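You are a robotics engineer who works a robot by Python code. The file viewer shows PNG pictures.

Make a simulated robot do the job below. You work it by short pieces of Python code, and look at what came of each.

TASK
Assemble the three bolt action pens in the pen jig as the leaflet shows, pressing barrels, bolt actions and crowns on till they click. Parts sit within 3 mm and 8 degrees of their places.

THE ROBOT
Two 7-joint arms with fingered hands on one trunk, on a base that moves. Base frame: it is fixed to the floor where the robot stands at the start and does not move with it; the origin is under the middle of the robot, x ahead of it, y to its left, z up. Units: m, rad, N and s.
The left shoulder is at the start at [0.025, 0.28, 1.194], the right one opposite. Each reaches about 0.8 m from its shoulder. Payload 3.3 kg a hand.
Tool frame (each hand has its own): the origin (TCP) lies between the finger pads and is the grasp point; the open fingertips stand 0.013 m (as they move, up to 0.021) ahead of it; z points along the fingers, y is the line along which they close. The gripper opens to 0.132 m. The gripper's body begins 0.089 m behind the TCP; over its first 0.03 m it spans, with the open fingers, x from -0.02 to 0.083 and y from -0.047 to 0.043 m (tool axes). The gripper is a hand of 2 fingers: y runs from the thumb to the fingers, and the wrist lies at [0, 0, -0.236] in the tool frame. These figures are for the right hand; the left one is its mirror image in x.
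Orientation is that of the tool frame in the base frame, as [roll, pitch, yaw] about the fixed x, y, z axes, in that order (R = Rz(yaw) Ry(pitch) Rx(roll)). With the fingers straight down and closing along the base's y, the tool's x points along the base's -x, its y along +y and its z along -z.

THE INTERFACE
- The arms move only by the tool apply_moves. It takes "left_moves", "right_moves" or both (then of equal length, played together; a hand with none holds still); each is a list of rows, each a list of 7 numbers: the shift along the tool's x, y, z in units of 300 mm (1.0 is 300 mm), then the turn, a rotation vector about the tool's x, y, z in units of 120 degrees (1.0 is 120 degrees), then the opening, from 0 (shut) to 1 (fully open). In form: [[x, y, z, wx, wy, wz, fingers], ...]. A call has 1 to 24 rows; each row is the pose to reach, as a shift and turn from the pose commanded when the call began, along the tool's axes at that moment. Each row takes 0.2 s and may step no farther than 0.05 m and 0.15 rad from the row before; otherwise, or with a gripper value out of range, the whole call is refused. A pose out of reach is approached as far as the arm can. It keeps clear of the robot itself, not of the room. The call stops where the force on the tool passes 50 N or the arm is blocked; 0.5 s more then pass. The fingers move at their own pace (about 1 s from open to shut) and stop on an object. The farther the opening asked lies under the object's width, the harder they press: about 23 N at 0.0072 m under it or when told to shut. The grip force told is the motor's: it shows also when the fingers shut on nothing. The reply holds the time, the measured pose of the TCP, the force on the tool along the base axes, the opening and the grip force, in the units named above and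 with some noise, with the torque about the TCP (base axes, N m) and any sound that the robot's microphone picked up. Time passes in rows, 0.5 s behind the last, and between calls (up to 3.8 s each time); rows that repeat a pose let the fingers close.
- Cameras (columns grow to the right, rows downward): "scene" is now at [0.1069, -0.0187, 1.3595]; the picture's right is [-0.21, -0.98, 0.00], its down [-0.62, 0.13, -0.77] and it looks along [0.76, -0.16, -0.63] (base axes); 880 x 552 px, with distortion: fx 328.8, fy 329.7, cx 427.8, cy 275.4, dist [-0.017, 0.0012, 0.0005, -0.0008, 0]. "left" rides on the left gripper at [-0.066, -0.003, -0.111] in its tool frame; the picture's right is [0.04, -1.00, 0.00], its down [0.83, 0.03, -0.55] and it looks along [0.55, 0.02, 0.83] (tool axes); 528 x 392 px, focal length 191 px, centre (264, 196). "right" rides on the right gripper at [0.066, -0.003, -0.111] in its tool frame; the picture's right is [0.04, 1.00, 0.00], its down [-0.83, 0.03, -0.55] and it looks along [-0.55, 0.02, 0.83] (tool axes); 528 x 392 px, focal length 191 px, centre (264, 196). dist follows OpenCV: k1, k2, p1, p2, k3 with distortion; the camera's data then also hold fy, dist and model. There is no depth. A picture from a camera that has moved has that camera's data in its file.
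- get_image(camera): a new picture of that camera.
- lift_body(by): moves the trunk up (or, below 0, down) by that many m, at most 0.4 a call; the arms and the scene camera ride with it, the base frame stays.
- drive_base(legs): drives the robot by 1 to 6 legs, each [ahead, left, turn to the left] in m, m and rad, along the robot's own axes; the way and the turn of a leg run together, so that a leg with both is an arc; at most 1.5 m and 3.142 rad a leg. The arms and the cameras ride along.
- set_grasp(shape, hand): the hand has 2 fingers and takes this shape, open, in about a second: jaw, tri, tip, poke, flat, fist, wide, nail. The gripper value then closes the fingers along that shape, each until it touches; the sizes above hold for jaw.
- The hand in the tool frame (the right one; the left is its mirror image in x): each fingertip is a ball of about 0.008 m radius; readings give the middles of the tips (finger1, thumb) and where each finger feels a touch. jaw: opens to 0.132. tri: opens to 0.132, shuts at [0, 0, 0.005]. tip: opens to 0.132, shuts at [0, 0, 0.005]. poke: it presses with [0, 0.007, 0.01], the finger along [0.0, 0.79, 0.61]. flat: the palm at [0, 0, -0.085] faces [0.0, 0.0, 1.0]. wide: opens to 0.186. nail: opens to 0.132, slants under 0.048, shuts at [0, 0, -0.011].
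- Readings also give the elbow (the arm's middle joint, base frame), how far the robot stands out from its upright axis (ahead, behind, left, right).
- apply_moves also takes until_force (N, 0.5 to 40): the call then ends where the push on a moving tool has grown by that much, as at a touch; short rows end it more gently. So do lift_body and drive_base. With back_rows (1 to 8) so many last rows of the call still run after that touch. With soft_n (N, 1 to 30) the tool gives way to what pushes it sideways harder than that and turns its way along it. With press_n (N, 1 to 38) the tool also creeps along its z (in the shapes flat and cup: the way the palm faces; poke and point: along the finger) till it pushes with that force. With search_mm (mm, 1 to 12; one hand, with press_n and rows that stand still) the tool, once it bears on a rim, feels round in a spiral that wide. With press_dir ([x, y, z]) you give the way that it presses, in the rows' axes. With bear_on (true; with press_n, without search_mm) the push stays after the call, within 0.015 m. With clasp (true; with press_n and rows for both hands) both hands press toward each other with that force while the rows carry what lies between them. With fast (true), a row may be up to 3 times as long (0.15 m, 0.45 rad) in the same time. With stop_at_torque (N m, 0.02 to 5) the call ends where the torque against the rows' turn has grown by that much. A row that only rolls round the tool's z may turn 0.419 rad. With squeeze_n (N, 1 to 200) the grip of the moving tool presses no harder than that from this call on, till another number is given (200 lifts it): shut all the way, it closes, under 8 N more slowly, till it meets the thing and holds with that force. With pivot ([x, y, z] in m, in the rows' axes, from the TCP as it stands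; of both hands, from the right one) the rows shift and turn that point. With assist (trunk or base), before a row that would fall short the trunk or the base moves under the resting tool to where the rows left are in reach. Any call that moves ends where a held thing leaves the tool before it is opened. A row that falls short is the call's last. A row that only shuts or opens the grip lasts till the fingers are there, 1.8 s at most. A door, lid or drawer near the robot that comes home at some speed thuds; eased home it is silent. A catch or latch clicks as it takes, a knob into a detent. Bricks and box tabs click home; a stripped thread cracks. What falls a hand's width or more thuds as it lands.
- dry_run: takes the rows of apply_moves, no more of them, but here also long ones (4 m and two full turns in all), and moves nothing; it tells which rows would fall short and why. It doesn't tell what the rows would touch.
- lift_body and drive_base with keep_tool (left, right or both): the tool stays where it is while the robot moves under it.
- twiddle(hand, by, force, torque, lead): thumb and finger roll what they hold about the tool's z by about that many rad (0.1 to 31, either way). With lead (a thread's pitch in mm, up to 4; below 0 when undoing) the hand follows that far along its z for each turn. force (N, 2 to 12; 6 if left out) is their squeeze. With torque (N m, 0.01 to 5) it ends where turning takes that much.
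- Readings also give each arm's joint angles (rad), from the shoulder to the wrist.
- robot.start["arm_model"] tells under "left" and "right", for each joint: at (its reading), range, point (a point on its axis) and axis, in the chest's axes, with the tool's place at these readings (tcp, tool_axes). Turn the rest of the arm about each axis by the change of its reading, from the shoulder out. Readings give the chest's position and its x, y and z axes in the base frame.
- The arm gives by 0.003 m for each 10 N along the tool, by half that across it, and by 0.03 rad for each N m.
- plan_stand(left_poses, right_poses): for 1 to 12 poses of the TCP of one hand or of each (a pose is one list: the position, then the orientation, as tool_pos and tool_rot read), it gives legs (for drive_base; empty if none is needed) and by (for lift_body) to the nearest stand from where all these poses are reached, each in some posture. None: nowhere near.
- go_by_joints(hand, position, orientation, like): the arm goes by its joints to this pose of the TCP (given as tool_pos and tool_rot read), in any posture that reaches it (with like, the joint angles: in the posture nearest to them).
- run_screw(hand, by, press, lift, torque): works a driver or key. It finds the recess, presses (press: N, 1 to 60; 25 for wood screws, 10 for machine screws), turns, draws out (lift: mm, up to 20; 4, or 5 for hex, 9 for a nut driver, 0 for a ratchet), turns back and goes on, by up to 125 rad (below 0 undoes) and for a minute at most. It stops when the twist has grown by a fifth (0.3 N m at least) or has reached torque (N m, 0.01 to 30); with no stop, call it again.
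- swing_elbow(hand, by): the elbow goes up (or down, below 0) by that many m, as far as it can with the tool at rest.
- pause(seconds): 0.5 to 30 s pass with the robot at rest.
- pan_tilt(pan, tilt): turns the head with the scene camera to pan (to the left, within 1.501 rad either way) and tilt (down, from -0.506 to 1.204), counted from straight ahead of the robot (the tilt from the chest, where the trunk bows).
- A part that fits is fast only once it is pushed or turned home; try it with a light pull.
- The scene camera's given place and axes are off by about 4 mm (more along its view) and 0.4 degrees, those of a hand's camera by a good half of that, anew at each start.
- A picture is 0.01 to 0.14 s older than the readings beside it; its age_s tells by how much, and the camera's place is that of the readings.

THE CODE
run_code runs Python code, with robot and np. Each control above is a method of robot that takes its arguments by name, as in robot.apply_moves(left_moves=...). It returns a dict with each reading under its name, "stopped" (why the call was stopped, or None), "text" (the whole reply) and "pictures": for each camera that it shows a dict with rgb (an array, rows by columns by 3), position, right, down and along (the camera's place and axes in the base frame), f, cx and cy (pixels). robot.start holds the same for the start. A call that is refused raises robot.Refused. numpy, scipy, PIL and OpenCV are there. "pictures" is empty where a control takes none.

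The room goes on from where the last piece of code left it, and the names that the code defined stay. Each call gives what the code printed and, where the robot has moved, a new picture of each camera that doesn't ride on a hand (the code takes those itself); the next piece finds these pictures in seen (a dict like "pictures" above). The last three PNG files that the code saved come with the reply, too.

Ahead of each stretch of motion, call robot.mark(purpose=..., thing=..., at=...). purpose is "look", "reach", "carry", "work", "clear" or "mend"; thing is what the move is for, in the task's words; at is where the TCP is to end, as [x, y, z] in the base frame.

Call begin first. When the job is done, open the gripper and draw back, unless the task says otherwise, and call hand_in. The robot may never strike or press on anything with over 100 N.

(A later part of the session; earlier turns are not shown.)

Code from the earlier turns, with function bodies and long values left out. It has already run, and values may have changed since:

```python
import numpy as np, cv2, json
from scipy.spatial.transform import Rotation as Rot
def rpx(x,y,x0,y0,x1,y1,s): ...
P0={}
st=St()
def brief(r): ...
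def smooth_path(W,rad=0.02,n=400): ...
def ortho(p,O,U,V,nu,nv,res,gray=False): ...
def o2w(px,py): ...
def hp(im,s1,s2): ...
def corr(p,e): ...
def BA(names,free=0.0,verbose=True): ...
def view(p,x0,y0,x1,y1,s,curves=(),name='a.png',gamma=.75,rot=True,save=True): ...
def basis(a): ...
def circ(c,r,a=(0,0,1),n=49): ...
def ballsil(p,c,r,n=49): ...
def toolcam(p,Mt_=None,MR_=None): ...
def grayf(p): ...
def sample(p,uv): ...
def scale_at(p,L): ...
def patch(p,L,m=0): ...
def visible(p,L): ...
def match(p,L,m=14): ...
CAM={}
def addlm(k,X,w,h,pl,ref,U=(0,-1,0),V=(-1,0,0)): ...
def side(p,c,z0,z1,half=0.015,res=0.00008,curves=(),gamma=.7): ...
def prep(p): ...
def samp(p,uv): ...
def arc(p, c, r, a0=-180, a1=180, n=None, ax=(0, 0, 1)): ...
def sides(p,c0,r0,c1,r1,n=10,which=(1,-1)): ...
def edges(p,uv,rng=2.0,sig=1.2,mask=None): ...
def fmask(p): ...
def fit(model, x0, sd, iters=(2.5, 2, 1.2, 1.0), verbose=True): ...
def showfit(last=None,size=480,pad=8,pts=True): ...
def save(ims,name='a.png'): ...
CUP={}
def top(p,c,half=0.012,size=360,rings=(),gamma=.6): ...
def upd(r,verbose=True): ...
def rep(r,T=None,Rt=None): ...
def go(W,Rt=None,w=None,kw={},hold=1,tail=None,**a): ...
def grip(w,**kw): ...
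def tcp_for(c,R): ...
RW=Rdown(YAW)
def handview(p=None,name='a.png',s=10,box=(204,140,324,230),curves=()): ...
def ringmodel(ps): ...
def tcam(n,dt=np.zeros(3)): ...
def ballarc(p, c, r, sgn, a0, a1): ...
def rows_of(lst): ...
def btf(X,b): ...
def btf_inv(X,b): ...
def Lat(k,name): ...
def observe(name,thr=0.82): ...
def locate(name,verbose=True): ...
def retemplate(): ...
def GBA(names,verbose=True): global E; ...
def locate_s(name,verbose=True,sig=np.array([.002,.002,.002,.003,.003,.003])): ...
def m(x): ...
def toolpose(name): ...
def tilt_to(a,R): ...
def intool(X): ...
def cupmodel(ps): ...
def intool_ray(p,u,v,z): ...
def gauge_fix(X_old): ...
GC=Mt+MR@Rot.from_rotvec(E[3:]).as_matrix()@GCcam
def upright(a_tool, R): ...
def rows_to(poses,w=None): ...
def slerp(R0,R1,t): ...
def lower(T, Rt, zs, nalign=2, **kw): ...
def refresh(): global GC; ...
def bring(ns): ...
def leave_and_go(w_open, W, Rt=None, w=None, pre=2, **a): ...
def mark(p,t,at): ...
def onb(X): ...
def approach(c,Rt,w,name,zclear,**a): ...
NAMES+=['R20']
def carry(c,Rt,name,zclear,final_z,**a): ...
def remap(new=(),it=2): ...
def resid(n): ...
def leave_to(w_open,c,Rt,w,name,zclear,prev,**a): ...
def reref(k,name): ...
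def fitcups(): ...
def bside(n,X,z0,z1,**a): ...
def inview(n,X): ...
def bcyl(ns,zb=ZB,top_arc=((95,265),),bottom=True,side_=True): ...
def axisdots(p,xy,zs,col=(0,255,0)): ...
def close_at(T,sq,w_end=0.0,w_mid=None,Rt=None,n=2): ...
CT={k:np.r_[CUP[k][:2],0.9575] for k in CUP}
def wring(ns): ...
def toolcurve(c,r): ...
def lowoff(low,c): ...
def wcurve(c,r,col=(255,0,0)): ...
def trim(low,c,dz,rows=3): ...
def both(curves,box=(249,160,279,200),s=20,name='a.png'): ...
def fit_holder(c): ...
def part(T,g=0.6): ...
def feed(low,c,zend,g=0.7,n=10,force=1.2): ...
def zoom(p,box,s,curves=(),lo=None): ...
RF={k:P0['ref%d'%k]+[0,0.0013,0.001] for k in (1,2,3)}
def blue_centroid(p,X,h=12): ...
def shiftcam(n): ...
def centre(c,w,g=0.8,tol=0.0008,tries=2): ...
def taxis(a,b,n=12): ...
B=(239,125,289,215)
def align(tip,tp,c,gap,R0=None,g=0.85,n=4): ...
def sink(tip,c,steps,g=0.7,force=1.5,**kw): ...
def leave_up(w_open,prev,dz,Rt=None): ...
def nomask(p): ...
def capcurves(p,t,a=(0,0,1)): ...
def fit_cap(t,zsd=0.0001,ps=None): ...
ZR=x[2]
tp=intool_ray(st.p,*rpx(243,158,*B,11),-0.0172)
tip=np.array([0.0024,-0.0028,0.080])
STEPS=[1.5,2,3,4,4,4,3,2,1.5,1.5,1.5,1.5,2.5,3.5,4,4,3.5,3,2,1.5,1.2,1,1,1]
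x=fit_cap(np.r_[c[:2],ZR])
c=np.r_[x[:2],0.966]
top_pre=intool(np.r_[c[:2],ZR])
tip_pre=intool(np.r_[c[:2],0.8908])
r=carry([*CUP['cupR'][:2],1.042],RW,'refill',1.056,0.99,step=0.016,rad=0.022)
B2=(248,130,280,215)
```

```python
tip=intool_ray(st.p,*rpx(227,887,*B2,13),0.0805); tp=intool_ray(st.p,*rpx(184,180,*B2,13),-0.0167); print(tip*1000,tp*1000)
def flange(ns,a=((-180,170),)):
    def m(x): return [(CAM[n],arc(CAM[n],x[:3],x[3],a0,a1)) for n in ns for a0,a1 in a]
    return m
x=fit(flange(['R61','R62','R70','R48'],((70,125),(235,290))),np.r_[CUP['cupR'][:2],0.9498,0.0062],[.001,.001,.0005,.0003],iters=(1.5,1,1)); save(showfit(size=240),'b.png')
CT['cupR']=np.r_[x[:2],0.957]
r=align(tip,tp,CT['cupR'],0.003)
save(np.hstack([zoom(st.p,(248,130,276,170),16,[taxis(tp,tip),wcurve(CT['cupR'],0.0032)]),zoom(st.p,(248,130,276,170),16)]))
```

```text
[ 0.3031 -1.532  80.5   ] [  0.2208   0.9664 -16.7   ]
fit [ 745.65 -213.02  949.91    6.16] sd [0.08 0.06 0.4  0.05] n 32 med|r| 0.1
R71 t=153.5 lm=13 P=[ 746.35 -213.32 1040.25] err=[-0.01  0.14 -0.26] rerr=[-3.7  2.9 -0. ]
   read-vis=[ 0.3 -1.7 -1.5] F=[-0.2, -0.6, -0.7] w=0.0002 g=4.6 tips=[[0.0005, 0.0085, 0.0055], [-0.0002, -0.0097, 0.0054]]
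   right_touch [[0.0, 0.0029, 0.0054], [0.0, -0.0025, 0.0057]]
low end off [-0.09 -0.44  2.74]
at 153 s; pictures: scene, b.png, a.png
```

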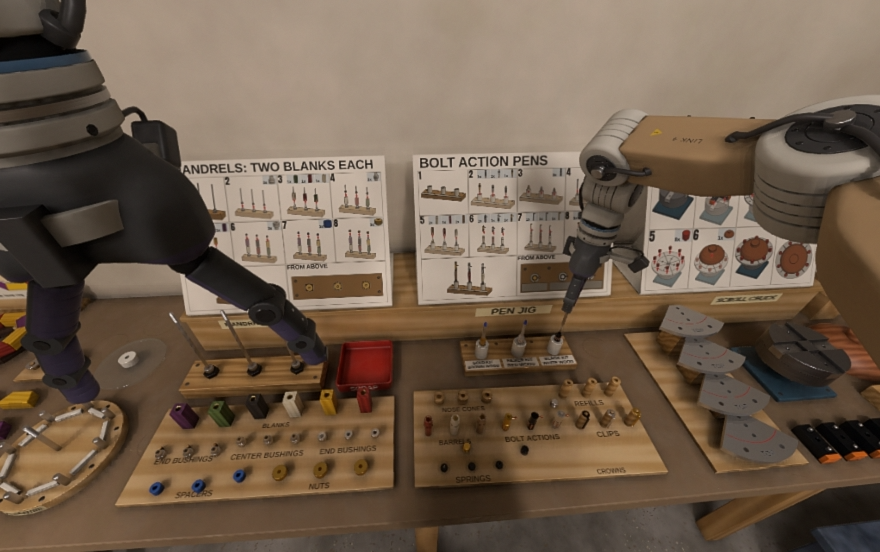

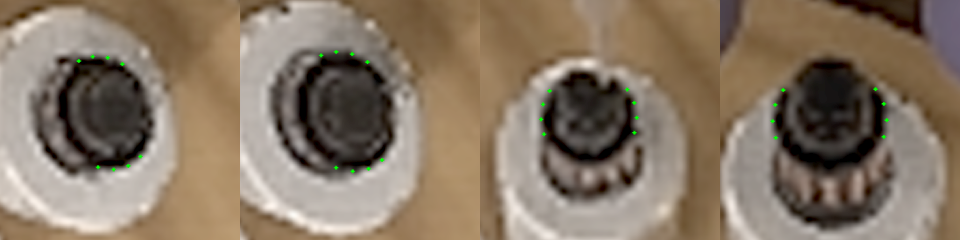

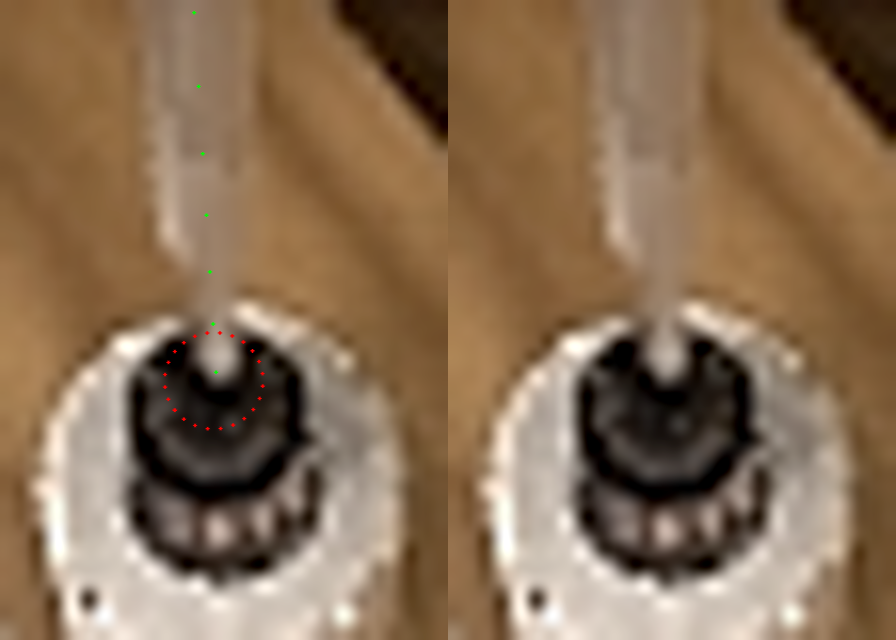

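```python
r=sink(tip,CT['cupR'],STEPS,g=0.5)
BR={k:P0[k]+[0,0.0013,0.002] for k in ('barBrown','barRed','barWhite')}
print({k:[n for n in NAMES+['R53','R61'] if inview(n,X)] for k,X in BR.items()})
save([np.hstack([bside(n,BR[k],0.882,0.955,half=0.012,res=0.00015) for n in ('R17','R20','R22','R25','R30','R37','R43','R53')]) for k in ('barBrown','barRed')])
```

```text
R72 t=158.9 lm=8 P=[ 747.31 -213.22  983.98] err=[ 0.91 -0.12  1.43] rerr=[0.2 0.1 0.7]
   read-vis=[-1.2 -1.8 -1.7] F=[-0.4, 0.6, -0.4] w=0.0002 g=4.2 tips=[[0.0005, 0.0085, 0.0055], [-0.0002, -0.0097, 0.0054]]
   right_touch [[0.0003, 0.0029, 0.0049], [0.0, -0.0015, 0.005]]
   stopped in row 24 (right hand): the force on the tool changed by as much as was asked; the commanded pose now lies on the row's line, as far along as the tool got
low end off [  0.86  -0.32 -53.53] low z 0.9035
{'barBrown': ['R1', 'R2', 'R3', 'R4', 'R11', 'R13', 'R14', 'R17', 'R19', 'R22', 'R24', 'R25', 'R27', 'R30', 'R37', 'R43', 'R53', 'R61'], 'barRed': ['R1', 'R2', 'R3', 'R4', 'R11', 'R13', 'R14', 'R17', 'R19', 'R20', 'R22', 'R24', 'R25', 'R27', 'R30', 'R37', 'R43', 'R53', 'R61'], 'barWhite': ['R1', 'R2', 'R3', 'R4', 'R11', 'R13', 'R14', 'R17', 'R19', 'R20', 'R22', 'R24', 'R25', 'R27', 'R30', 'R37', 'R43', 'R53', 'R61']}
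at 159 s; pictures: scene, a.png
```

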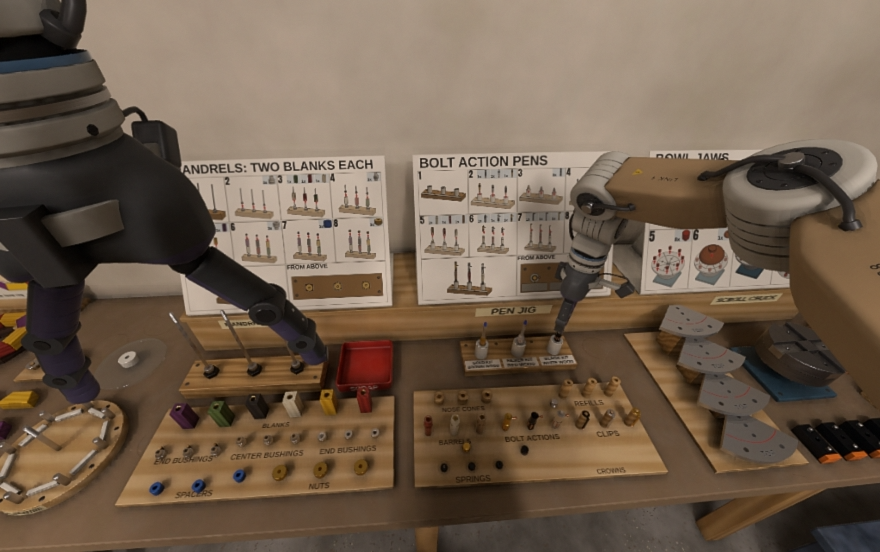

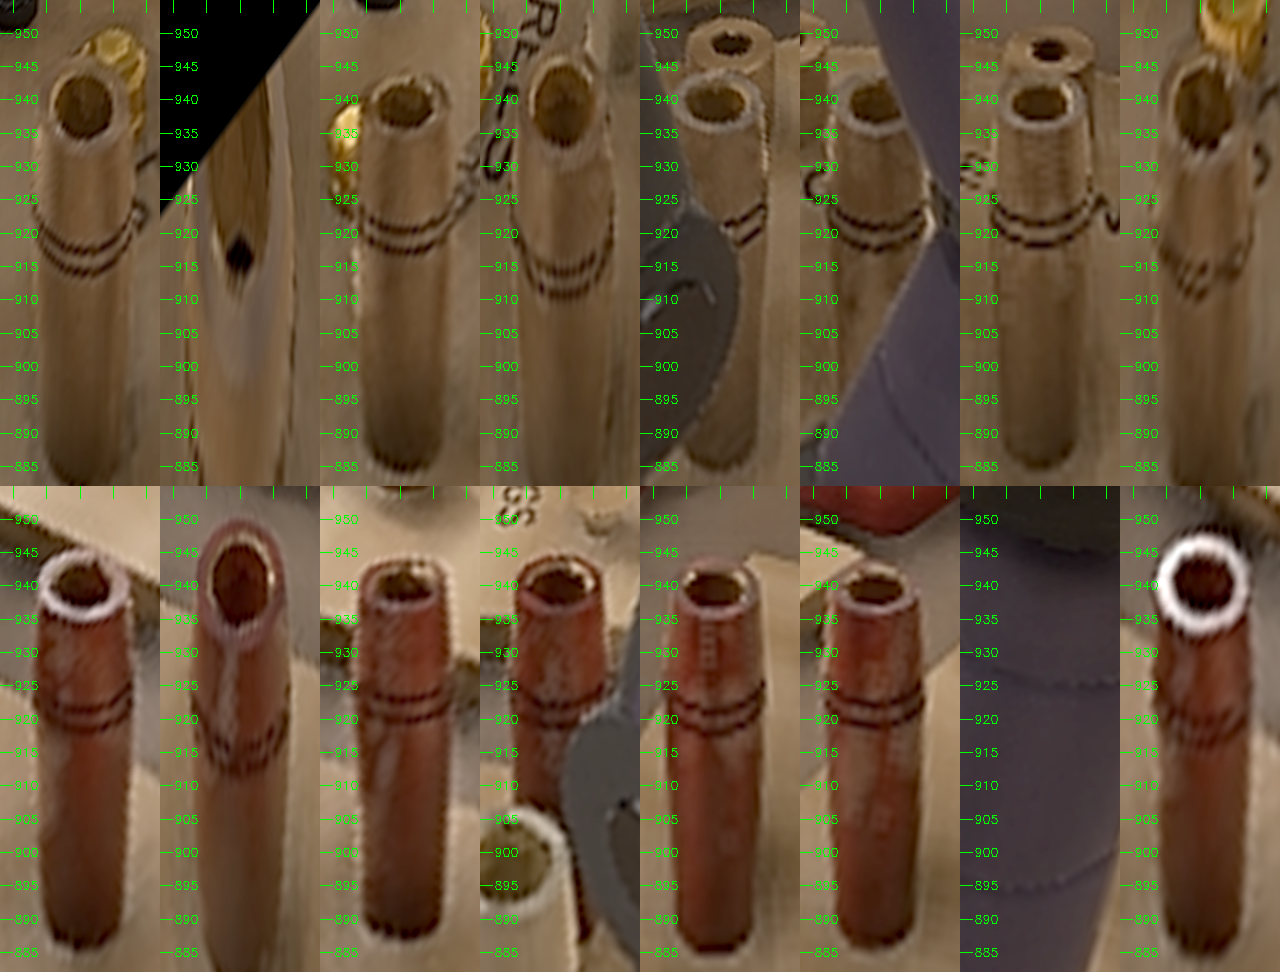

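```python
ims=[]
for k,ns in (('barBrown',['R3','R4','R17','R22','R25','R43']),('barRed',['R3','R4','R17','R20','R30','R37']),('barWhite',['R3','R4','R17','R20','R25','R37'])):
    x=fit(bring(ns),np.r_[BR[k][:2],0.9397,0.0042],[.001,.001,.001,.0003],iters=(2,1.5,1,1)); BR[k]=x[:3]; ims.append(showfit(size=180))
save(ims,'b.png')
leave_up(0.020,'refill',0.027)
c=onb(BR['barBrown'])-[0,0,0.011]
T=tcp_for(c,RW); mark('reach','brown wood barrel',T)
r=go([np.r_[st.P[:2],1.024],[0.66,-0.11,1.02],np.r_[T[:2],0.985],T],RW,0.026,hold=2,rad=0.035,step=0.03)
x=fit(ringmodel([st.p]),np.r_[onb(BR['barBrown']),0.0042],[.001,.001,.0001,.0002],iters=(1.5,1,1)); print((x[:3]-onb(BR['barBrown']))*1000)
print('offset (tool)',(intool(c)-GC)*1000)
save(showfit(size=500,pad=28))
```

```text
fit [591.13 -17.15 939.12   4.3 ] sd [0.03 0.04 0.04 0.02] n 179 med|r| 0.18
fit [594.22  74.8  939.19   4.22] sd [0.03 0.04 0.04 0.02] n 180 med|r| 0.1
fit [592.7   28.87 939.64   4.96] sd [0.03 0.03 0.04 0.02] n 175 med|r| 0.11
R73 t=160.7 lm=9 P=[ 746.6  -213.91 1009.79] err=[-0.71 -0.69 -1.19]
   read-vis=[-0.4 -0.7 -1.7] F=[0.6, 0.7, -0.3] w=0.0189 g=0.2 tips=[[-0.0004, 0.018, 0.0056], [-0.0001, -0.0194, 0.0058]]
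R74 landmarks 9 rms px 0.176 d [-0.05  0.24 -0.79  0.49 -0.55 -0.37]
R74 t=164.6 lm=9 P=[589.1  -18.53 932.89] err=[ 0.03  0.76 -0.23] rerr=[-2.6 -4.5  0.5]
   read-vis=[-0.6 -0.9 -3.4] F=[-0.3, 0.5, 0.2] w=0.0238 g=0.1 tips=[[0.0003, 0.0215, 0.0065], [0.0, -0.0214, 0.0046]]
   right_mean force [-0.25, 0.18, -0.1]
fit [589.34 -19.58 939.12   4.4 ] sd [0.07 0.08 0.1  0.04] n 30 med|r| 0.11
[0.0477 0.0163 0.0017]
offset (tool) [ 0.6061 -0.4441 -0.2269]
at 165 s; pictures: scene, b.png, a.png
```

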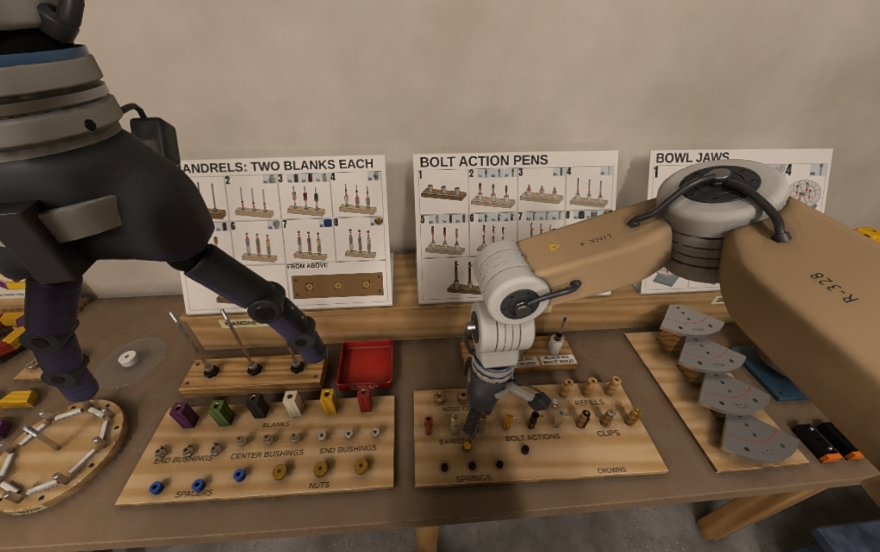

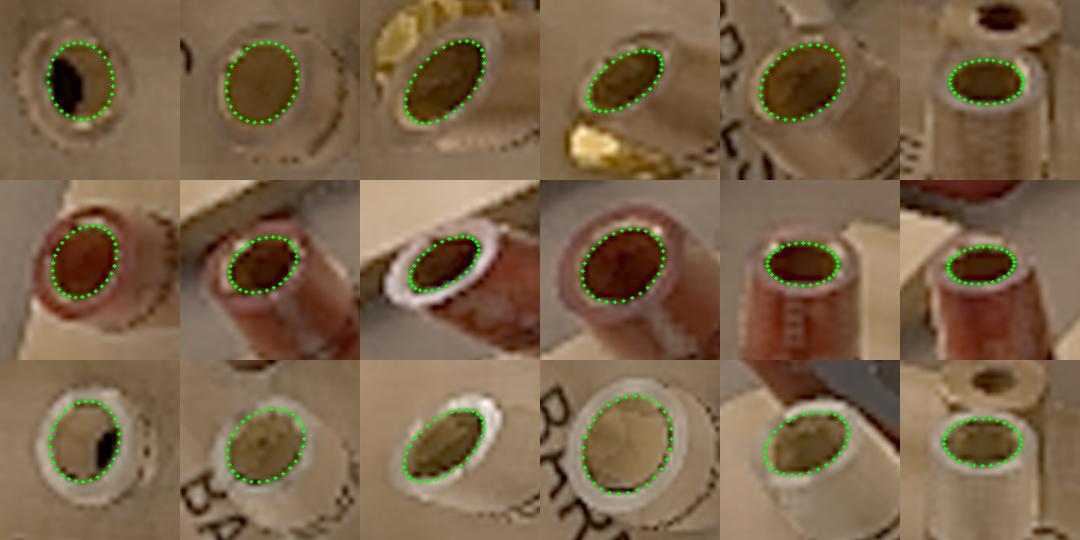

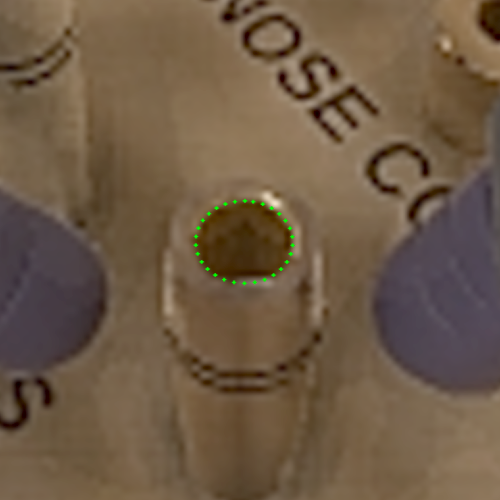

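```python
r=grip(0.0,squeeze_n=4)
assert 'right_touch' in r and r['right_gripper_force']>2
top_pre=intool(np.r_[c[:2],0.9392]); low_pre=intool(np.r_[c[:2],0.8907]); print(top_pre*1000,low_pre*1000)
B3=(244,140,284,210)
a=zoom(st.p,B3,12,[toolcurve(top_pre,0.0043),toolcurve(low_pre,0.0058)])
r=carry([*CUP['cupL'][:2],1.052],RW,'brown wood barrel',1.068,1.0,step=0.026,rad=0.03)
save(np.hstack([a,zoom(st.p,B3,12,[toolcurve(top_pre,0.0043),toolcurve(low_pre,0.0058),axisdots(st.p,CUP['cupL'],[0.957,1.0],(255,0,0))]),zoom(st.p,B3,12)]))
```

```text
R75 t=165.7 lm=9 P=[589.26 -18.65 932.93]
   read-vis=[-0.6 -0.9 -3.4] F=[0.3, 0.7, 0.4] w=0.0111 g=4.3 tips=[[0.0, 0.0124, 0.0056], [0.0008, -0.0137, 0.0045]]
   right_mean force [-0.17, -0.05, 0.15]
   right_touch [[0.0008, 0.0082, 0.0046], [0.0011, -0.0084, 0.0054]]
[ 0.6954 -0.6715 -6.2677] [ 0.7244 -0.4223 42.2316]
R76 t=170.0 lm=16 P=[ 748.49  -53.96 1057.03] err=[ 1.03 -0.7   0.02] rerr=[ 1.4  1.  -1.1]
   read-vis=[-0.4 -1.2 -0.9] F=[-0.6, -0.5, -0.5] w=0.0093 g=2.6 tips=[[-0.0002, 0.0127, 0.0061], [-0.0006, -0.0123, 0.0044]]
   right_mean force [0.02, 0.06, -0.05]
   right_touch [[-0.0008, 0.0078, 0.005], [0.001, -0.0075, 0.0046]]
at 170 s; pictures: scene, a.png
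```

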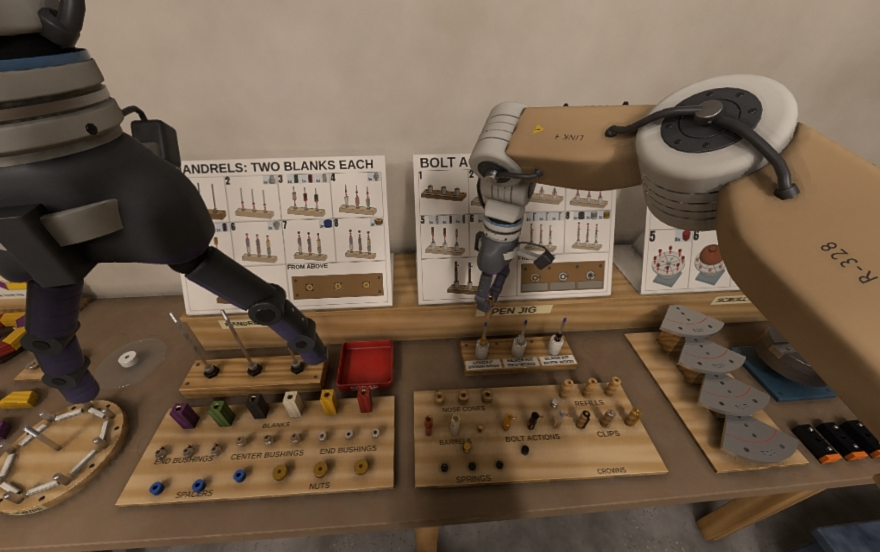

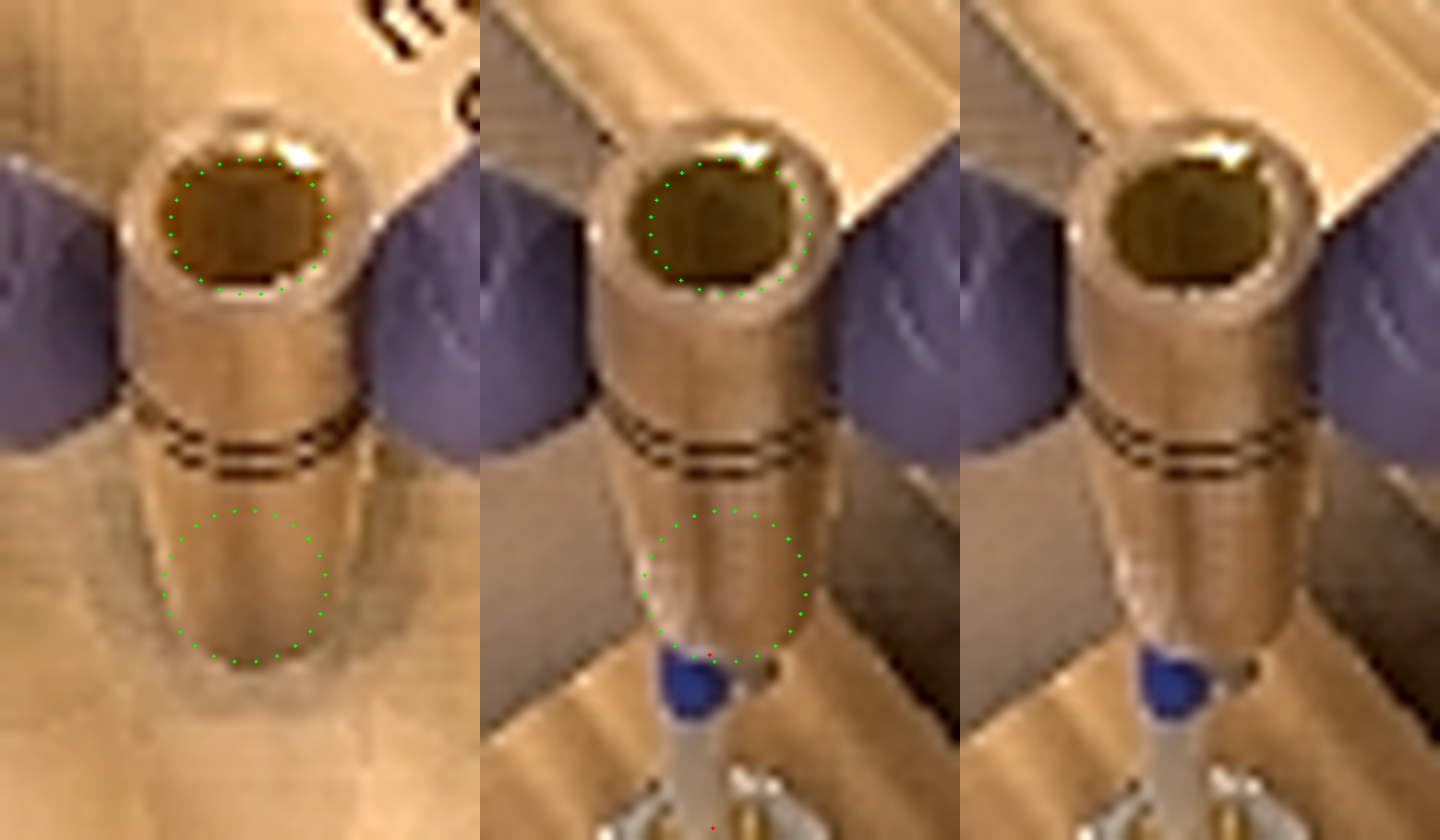

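```python
def fit_barrel(p,P,R,top0,low0,rb=0.0061,verbose=True):
    def m(x):
        t=P+R@np.array([x[0],x[1],top0[2]]); l=P+R@np.array([x[2],x[3],low0[2]]); a=(t-l)/np.linalg.norm(t-l)
        return [(p,arc(p,t,0.00435,-180,170,24,ax=a)),(p,arc(p,l,rb,-75,75,16,ax=a))]+[(p,s) for s in sides(p,l,rb,l+a*0.012,rb+0.0004,5)]
    x=fit(m,[top0[0],top0[1],low0[0],low0[1]],[.001]*4,iters=(2,1.5,1,1),verbose=verbose)
    return np.array([x[0],x[1],top0[2]]),np.array([x[2],x[3],low0[2]])
P_,R_=toolpose('R75'); t0,l0=fit_barrel(CAM['R75'],P_,R_,top_pre,low_pre); a=showfit(size=400)
tp,low=fit_barrel(st.p,st.P,st.R,top_pre,low_pre); b=showfit(size=400)
RT={}
RT['cupL']=fit_cap(np.r_[CUP['cupL'][:2]+[-0.001,0.001],1.0],0.001,[CAM[n] for n in ('R57','R58','R74','R66')]); c_=showfit(size=200)
save([np.hstack([a,b]),c_])
```

```text
fit [ 0.38 -0.36  1.06 -0.84] sd [0.07 0.09 0.1  0.09] n 48 med|r| 0.15
fit [ 0.6   0.33  0.8  -0.71] sd [0.07 0.07 0.09 0.08] n 50 med|r| 0.15
fit [ 747.16  -52.18 1000.25] sd [0.07 0.05 0.06] n 48 med|r| 0.19
at 170 s; pictures: a.png
```

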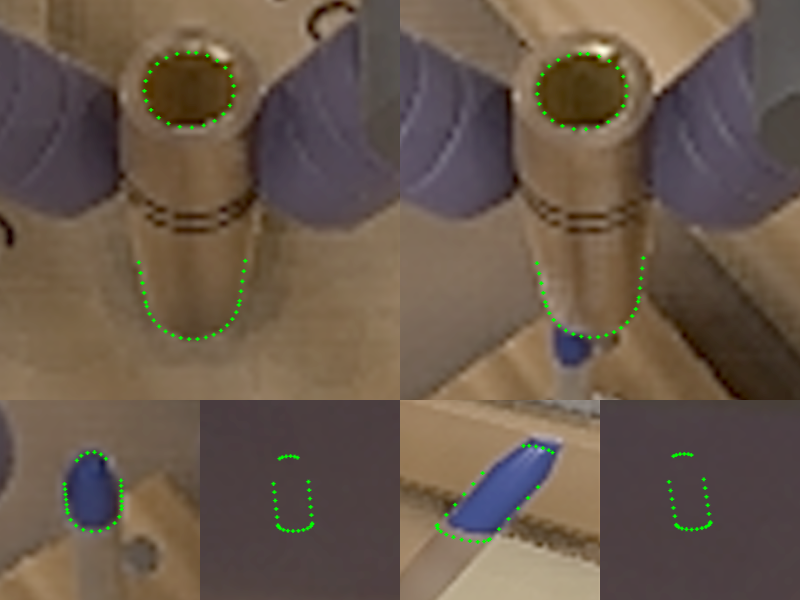

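```python
def thread(low,tp,pts,force=1.5,nrot=3,Ri=None):
    # pts: world places of the held part's low end, one per row
    Ri=upright(tp-low,st.R) if Ri is None else Ri; poses=[]
    for i,X in enumerate(pts):
        R=slerp(st.R,Ri,min(1,(i+1)/nrot)); poses.append((np.array(X)-R@low,R))
    kw={} if force is None else dict(until_force=force)
    r=robot.apply_moves(right_moves=rows_to(poses),**kw); upd(r); rep(r,poses[-1][0],Ri)
    print('low end',((st.P+st.R@low)*1000).round(2),'axis',(st.R@(tp-low)/np.linalg.norm(tp-low)).round(3)); return r
def path_down(cur,a,za,b,zb,zs):
    out=[]
    for z in zs:
        if z>=za: t=np.clip((cur[2]-z)/max(cur[2]-za,1e-6)*1.3,0,1); xy=cur[:2]+(np.array(a[:2])-cur[:2])*t
        else: t=np.clip((za-0.008-z)/(za-0.008-zb),0,1); xy=np.array(a[:2])+(np.array(b[:2])-np.array(a[:2]))*t
        out.append(np.r_[xy,z])
    return out
ax_=CUP['cupL'][:2]+[-0.0002,0.0002]
cur=st.P+st.R@low
zs=[1.012,1.008,1.004,1.002,1.000,0.998,0.995,0.991,0.986,0.981,0.976,0.971,0.967,0.964,0.962,0.961,0.961]
r=thread(low,tp,path_down(cur,(RT['cupL'][:2]+ax_)/2,1.002,ax_,0.975,zs))
print('off',lowoff(low,np.r_[ax_,0.957]))
save(np.hstack([zoom(st.p,B3,12,[toolcurve(tp,0.0043),toolcurve(low,0.0061),wcurve(np.r_[ax_,0.9498],0.0063)]),zoom(st.p,B3,12)]))
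```

```text
R77 t=173.5 lm=14 P=[ 747.74  -53.42 1003.45] err=[-0.3  -0.4   0.21] rerr=[ 2.2 -2.8 -0.3]
   read-vis=[-0.6 -1.1 -1.8] F=[0.3, -0.5, -0.2] w=0.0094 g=2.9 tips=[[-0.0002, 0.0127, 0.0061], [-0.0006, -0.0123, 0.0044]]
   right_touch [[-0.0015, 0.0068, 0.0048], [0.0016, -0.0066, 0.0051]]
low end [747.3  -53.68 961.21] axis [-0.003 -0.002  1.   ]
off [-0.1837 -0.3092  4.2089]
at 174 s; pictures: scene, a.png
```

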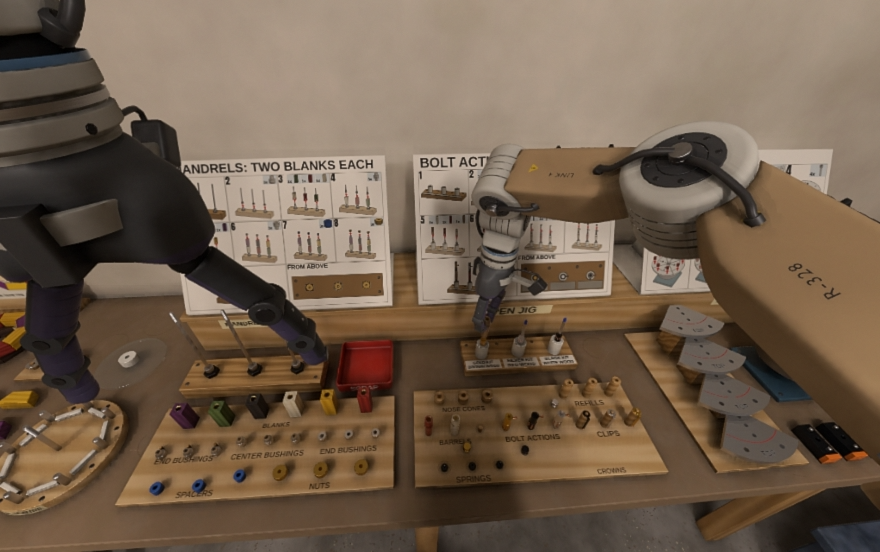

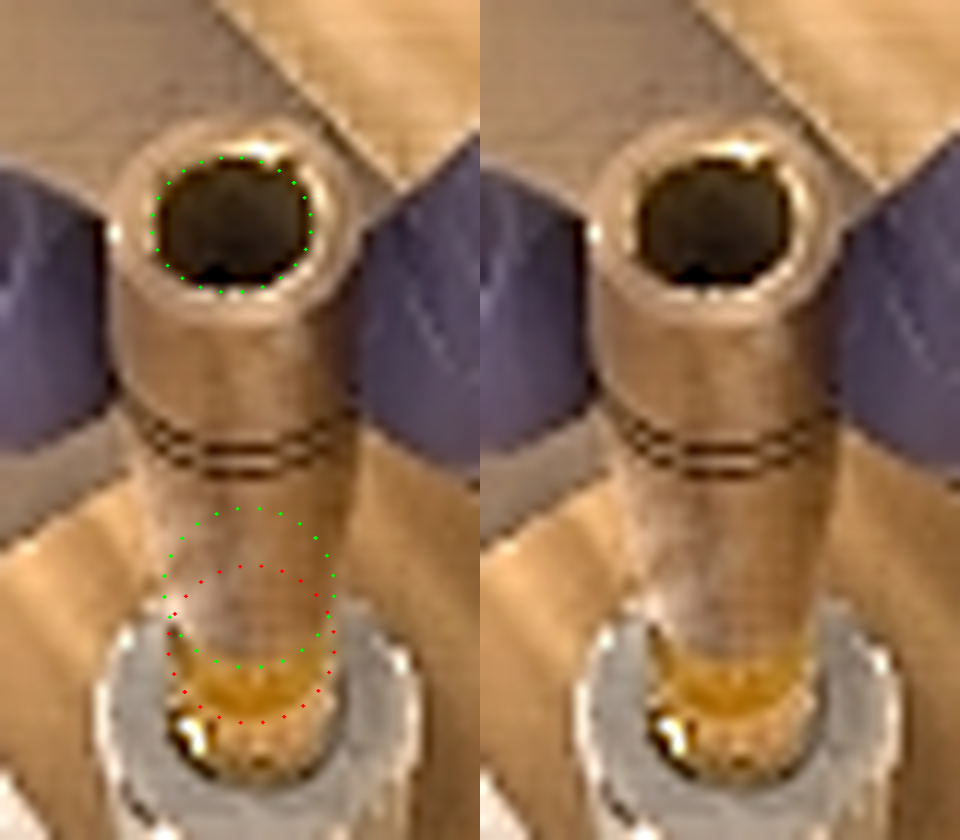

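```python
cur=st.P+st.R@low
r=thread(low,tp,[np.r_[cur[:2],z] for z in np.arange(0.9600,0.9484,-0.001)],force=3,Ri=st.R.copy())
t2,l2=fit_barrel(st.p,st.P,st.R,tp,low)
save(np.hstack([zoom(st.p,B3,12,[toolcurve(tp,0.0043),toolcurve(low,0.0061),wcurve(np.r_[ax_,0.9498],0.0063)]),zoom(st.p,B3,12)]))
```

```text
R78 t=175.7 lm=13 P=[748.04 -53.17 997.67] err=[0.3  0.25 6.43] rerr=[-0.   0.1 -0.2]
   read-vis=[ 0.9 -1.1 -2.1] F=[-0.1, 0.2, 0.7] w=0.0100 g=2.7 tips=[[0.0002, 0.0132, 0.0052], [-0.0006, -0.0123, 0.0044]]
   right_touch [[-0.0006, 0.0081, 0.0047], [0.0013, -0.0065, 0.0051]]
   stopped in row 9 (right hand): the force on the tool changed by as much as was asked; the commanded pose now lies on the row's line, as far along as the tool got
low end [747.6  -53.43 955.43] axis [-0.003 -0.002  1.   ]
fit [ 0.19  0.26  0.85 -0.37] sd [0.07 0.06 0.11 0.08] n 50 med|r| 0.15
at 176 s; pictures: scene, a.png
```

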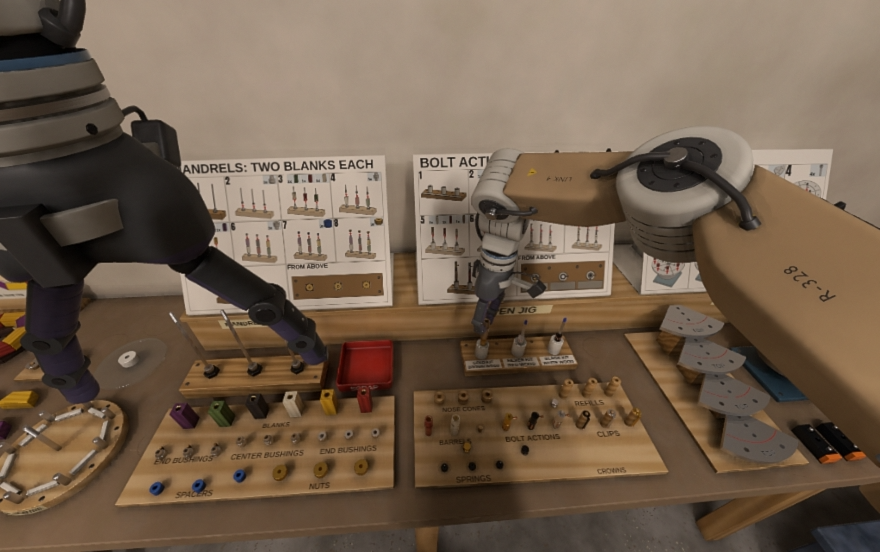

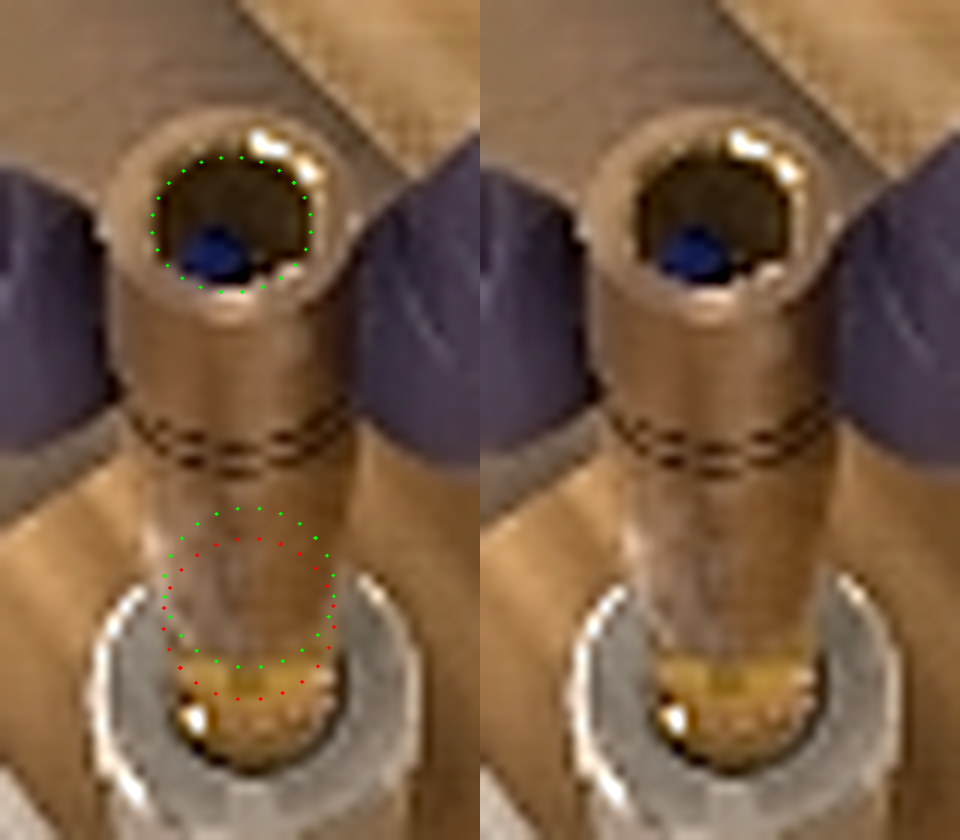

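```python
def to_press(xy,ztop,w_open,w_press,name,Rt=None,gap=0.0025):
    # let go, rise over the part's top while the fingers clear it, close them there
    Rt=st.R.copy() if Rt is None else Rt
    T=tcp_for([xy[0],xy[1],ztop+0.0088+gap],Rt); mark('work',name,T-[0,0,0.008])
    P0_,R0_=st.P.copy(),st.R.copy(); rows=rows_to([(P0_,R0_)],w_open)
    n=max(2,int(np.ceil((T[2]-P0_[2])/0.009)),int(np.ceil(np.linalg.norm(Rot.from_matrix(R0_.T@Rt).as_rotvec())/0.14)))
    rows+=rows_to([(P0_+(T-P0_)*t,slerp(R0_,Rt,t)) for t in np.linspace(0,1,n+1)[1:]],w_open)
    rows+=rows_to([(T,Rt)],w_press)
    r=robot.apply_moves(right_moves=rows,squeeze_n=200); st.w=w_press; upd(r); rep(r,T,Rt); return r
r=to_press(ax_,1.005,0.022,0.003,'brown wood barrel',RW)
B4=(239,135,289,205)
save(np.hstack([zoom(st.p,B4,11,[wcurve(np.r_[ax_,1.0046],0.0063),wcurve(np.r_[ax_,0.956],0.0061)]),zoom(st.p,B4,11)]))
```

```text
R79 t=178.5 lm=16 P=[ 746.02  -53.15 1020.58] err=[-1.24 -0.08 -0.72] rerr=[-2.2  5.2  0.2]
   read-vis=[-0.1 -1.8 -2.2] F=[-0.1, 0.8, 0.1] w=0.0032 g=0.0 tips=[[-0.0003, 0.0098, 0.0054], [-0.0001, -0.0101, 0.0056]]
at 178 s; pictures: scene, a.png
```

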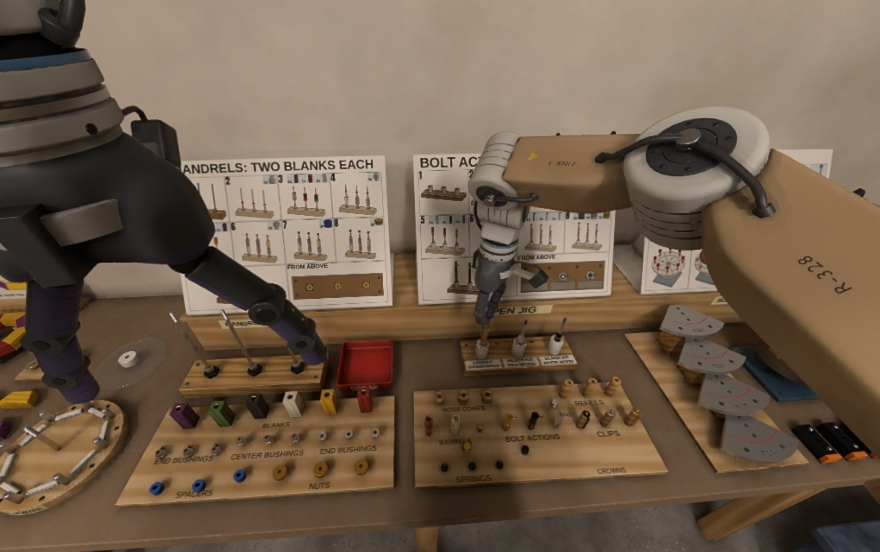

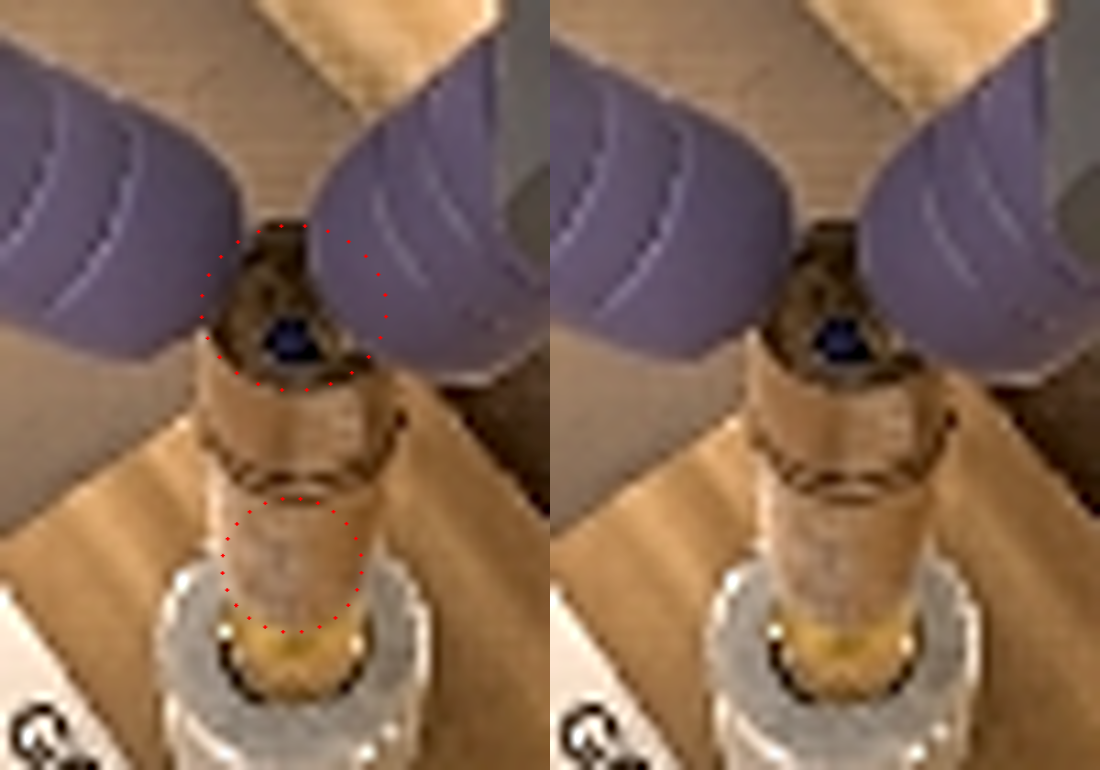

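```python
def press(xy,force,steps,g=0.8,**kw):
    T=part(tcp_for([xy[0],xy[1],0],st.R),g)
    r=lower(T,st.R.copy(),list(st.P[2]-np.cumsum(steps)/1000),nalign=2,until_force=force,**kw); return r
r=press(ax_,18,[1]*20)
save(np.hstack([zoom(st.p,B4,11,[wcurve(np.r_[ax_,0.9985],0.0063),wcurve(np.r_[ax_,0.950],0.0061)]),zoom(st.p,B4,11)]))
```

```text
R80 t=183.3 lm=15 P=[ 749.45  -51.83 1009.9 ] err=[2.42 1.24 9.32] rerr=[-2.5 -8.8 -2.1]
   read-vis=[ 1.  -0.8 -1.8] F=[-0.4, 0.0, 3.1] w=0.0038 g=8.8 tips=[[0.0009, 0.0059, 0.0039], [0.0004, -0.0082, 0.003]]
   right_touch [[0.0009, 0.0032, 0.0111], [0.0028, -0.0095, 0.0121]]
   heard: snap | stopped in row 20 (right hand): the force on the tool changed by as much as was asked; the commanded pose now lies on the row's line, as far along as the tool got
at 183 s; pictures: scene, a.png
```

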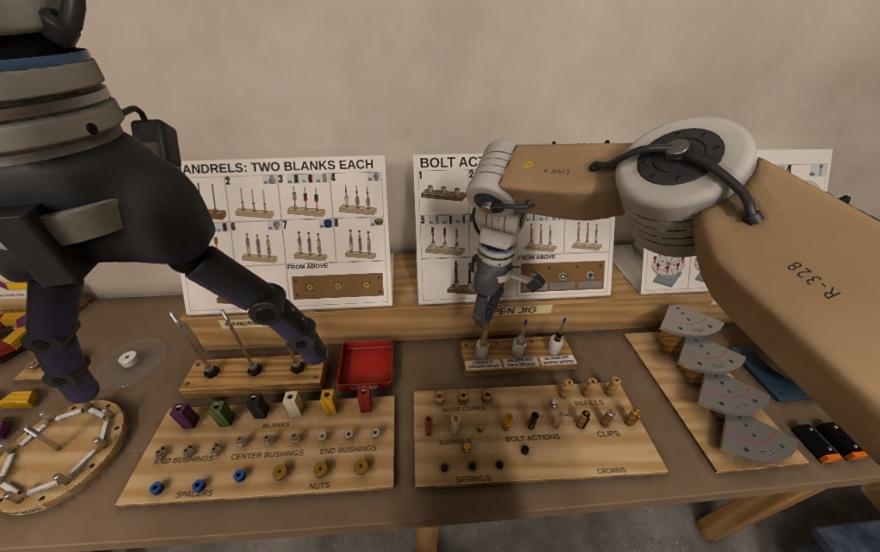

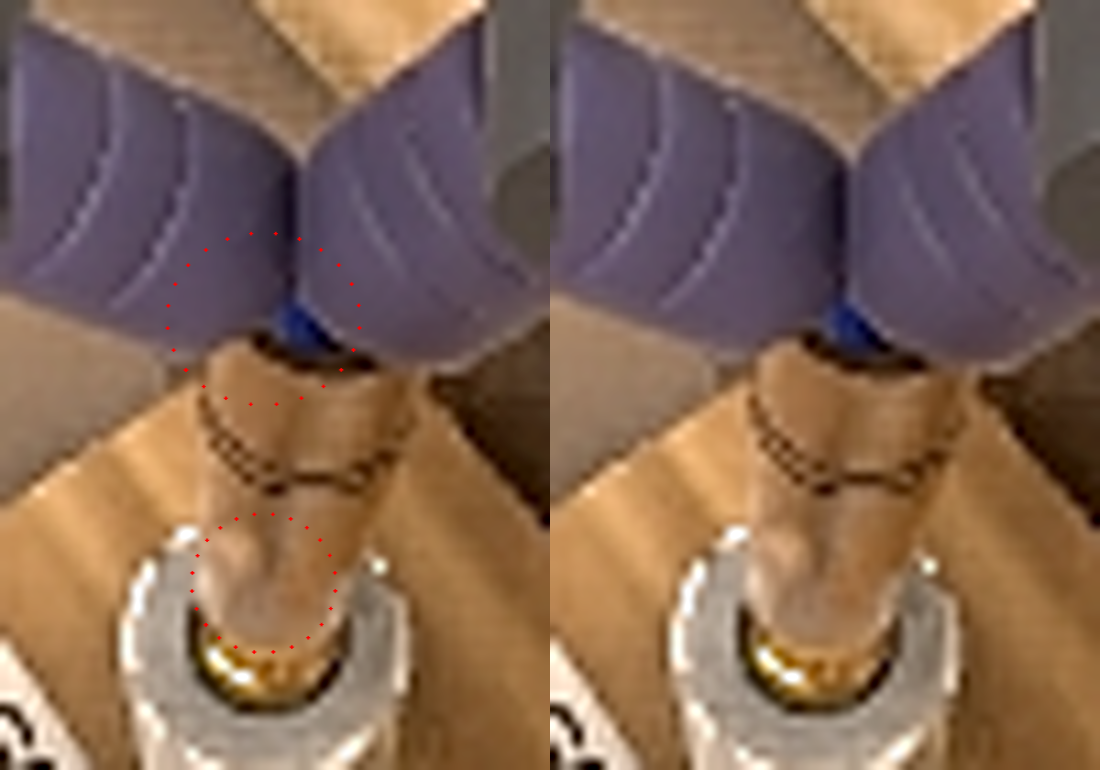

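```python
T=tcp_for([*ax_,1.012],RW); mark('clear','brown wood barrel',T)
rows=rows_to([(st.P+(T-st.P)*0.5,slerp(st.R,RW,0.5))],0.003)+rows_to([(T,RW)],0.012)+rows_to([(T,RW)],0.024)
r=robot.apply_moves(right_moves=rows); st.w=0.024; upd(r); rep(r,T,RW)
x=fit(flange([st.name],((-85,85),(100,260))),np.r_[ax_,0.9985,0.0063],[.002,.002,.0001,.0002],iters=(3,2,1,1)); print((x[:2]-ax_)*1000)
save(np.hstack([zoom(st.p,B4,11,[wcurve(np.r_[ax_,0.9985],0.0063),wcurve(np.r_[ax_,0.950],0.0061)]),zoom(st.p,B4,11)]))
```

```text
R81 t=184.3 lm=16 P=[ 745.43  -53.57 1015.78] err=[-1.83 -0.5  -1.23] rerr=[ 4.6  5.4 -1.2]
   read-vis=[ 0.3 -0.5 -1.5] F=[0.7, -0.4, -0.4] w=0.0239 g=0.1 tips=[[-0.0002, 0.0206, 0.0051], [-0.0003, -0.0214, 0.0045]]
fit [748.81 -54.67 998.5    5.65] sd [0.13 0.13 0.1  0.09] n 21 med|r| 0.25
[ 1.3252 -1.3005]
at 184 s; pictures: scene, a.png
```

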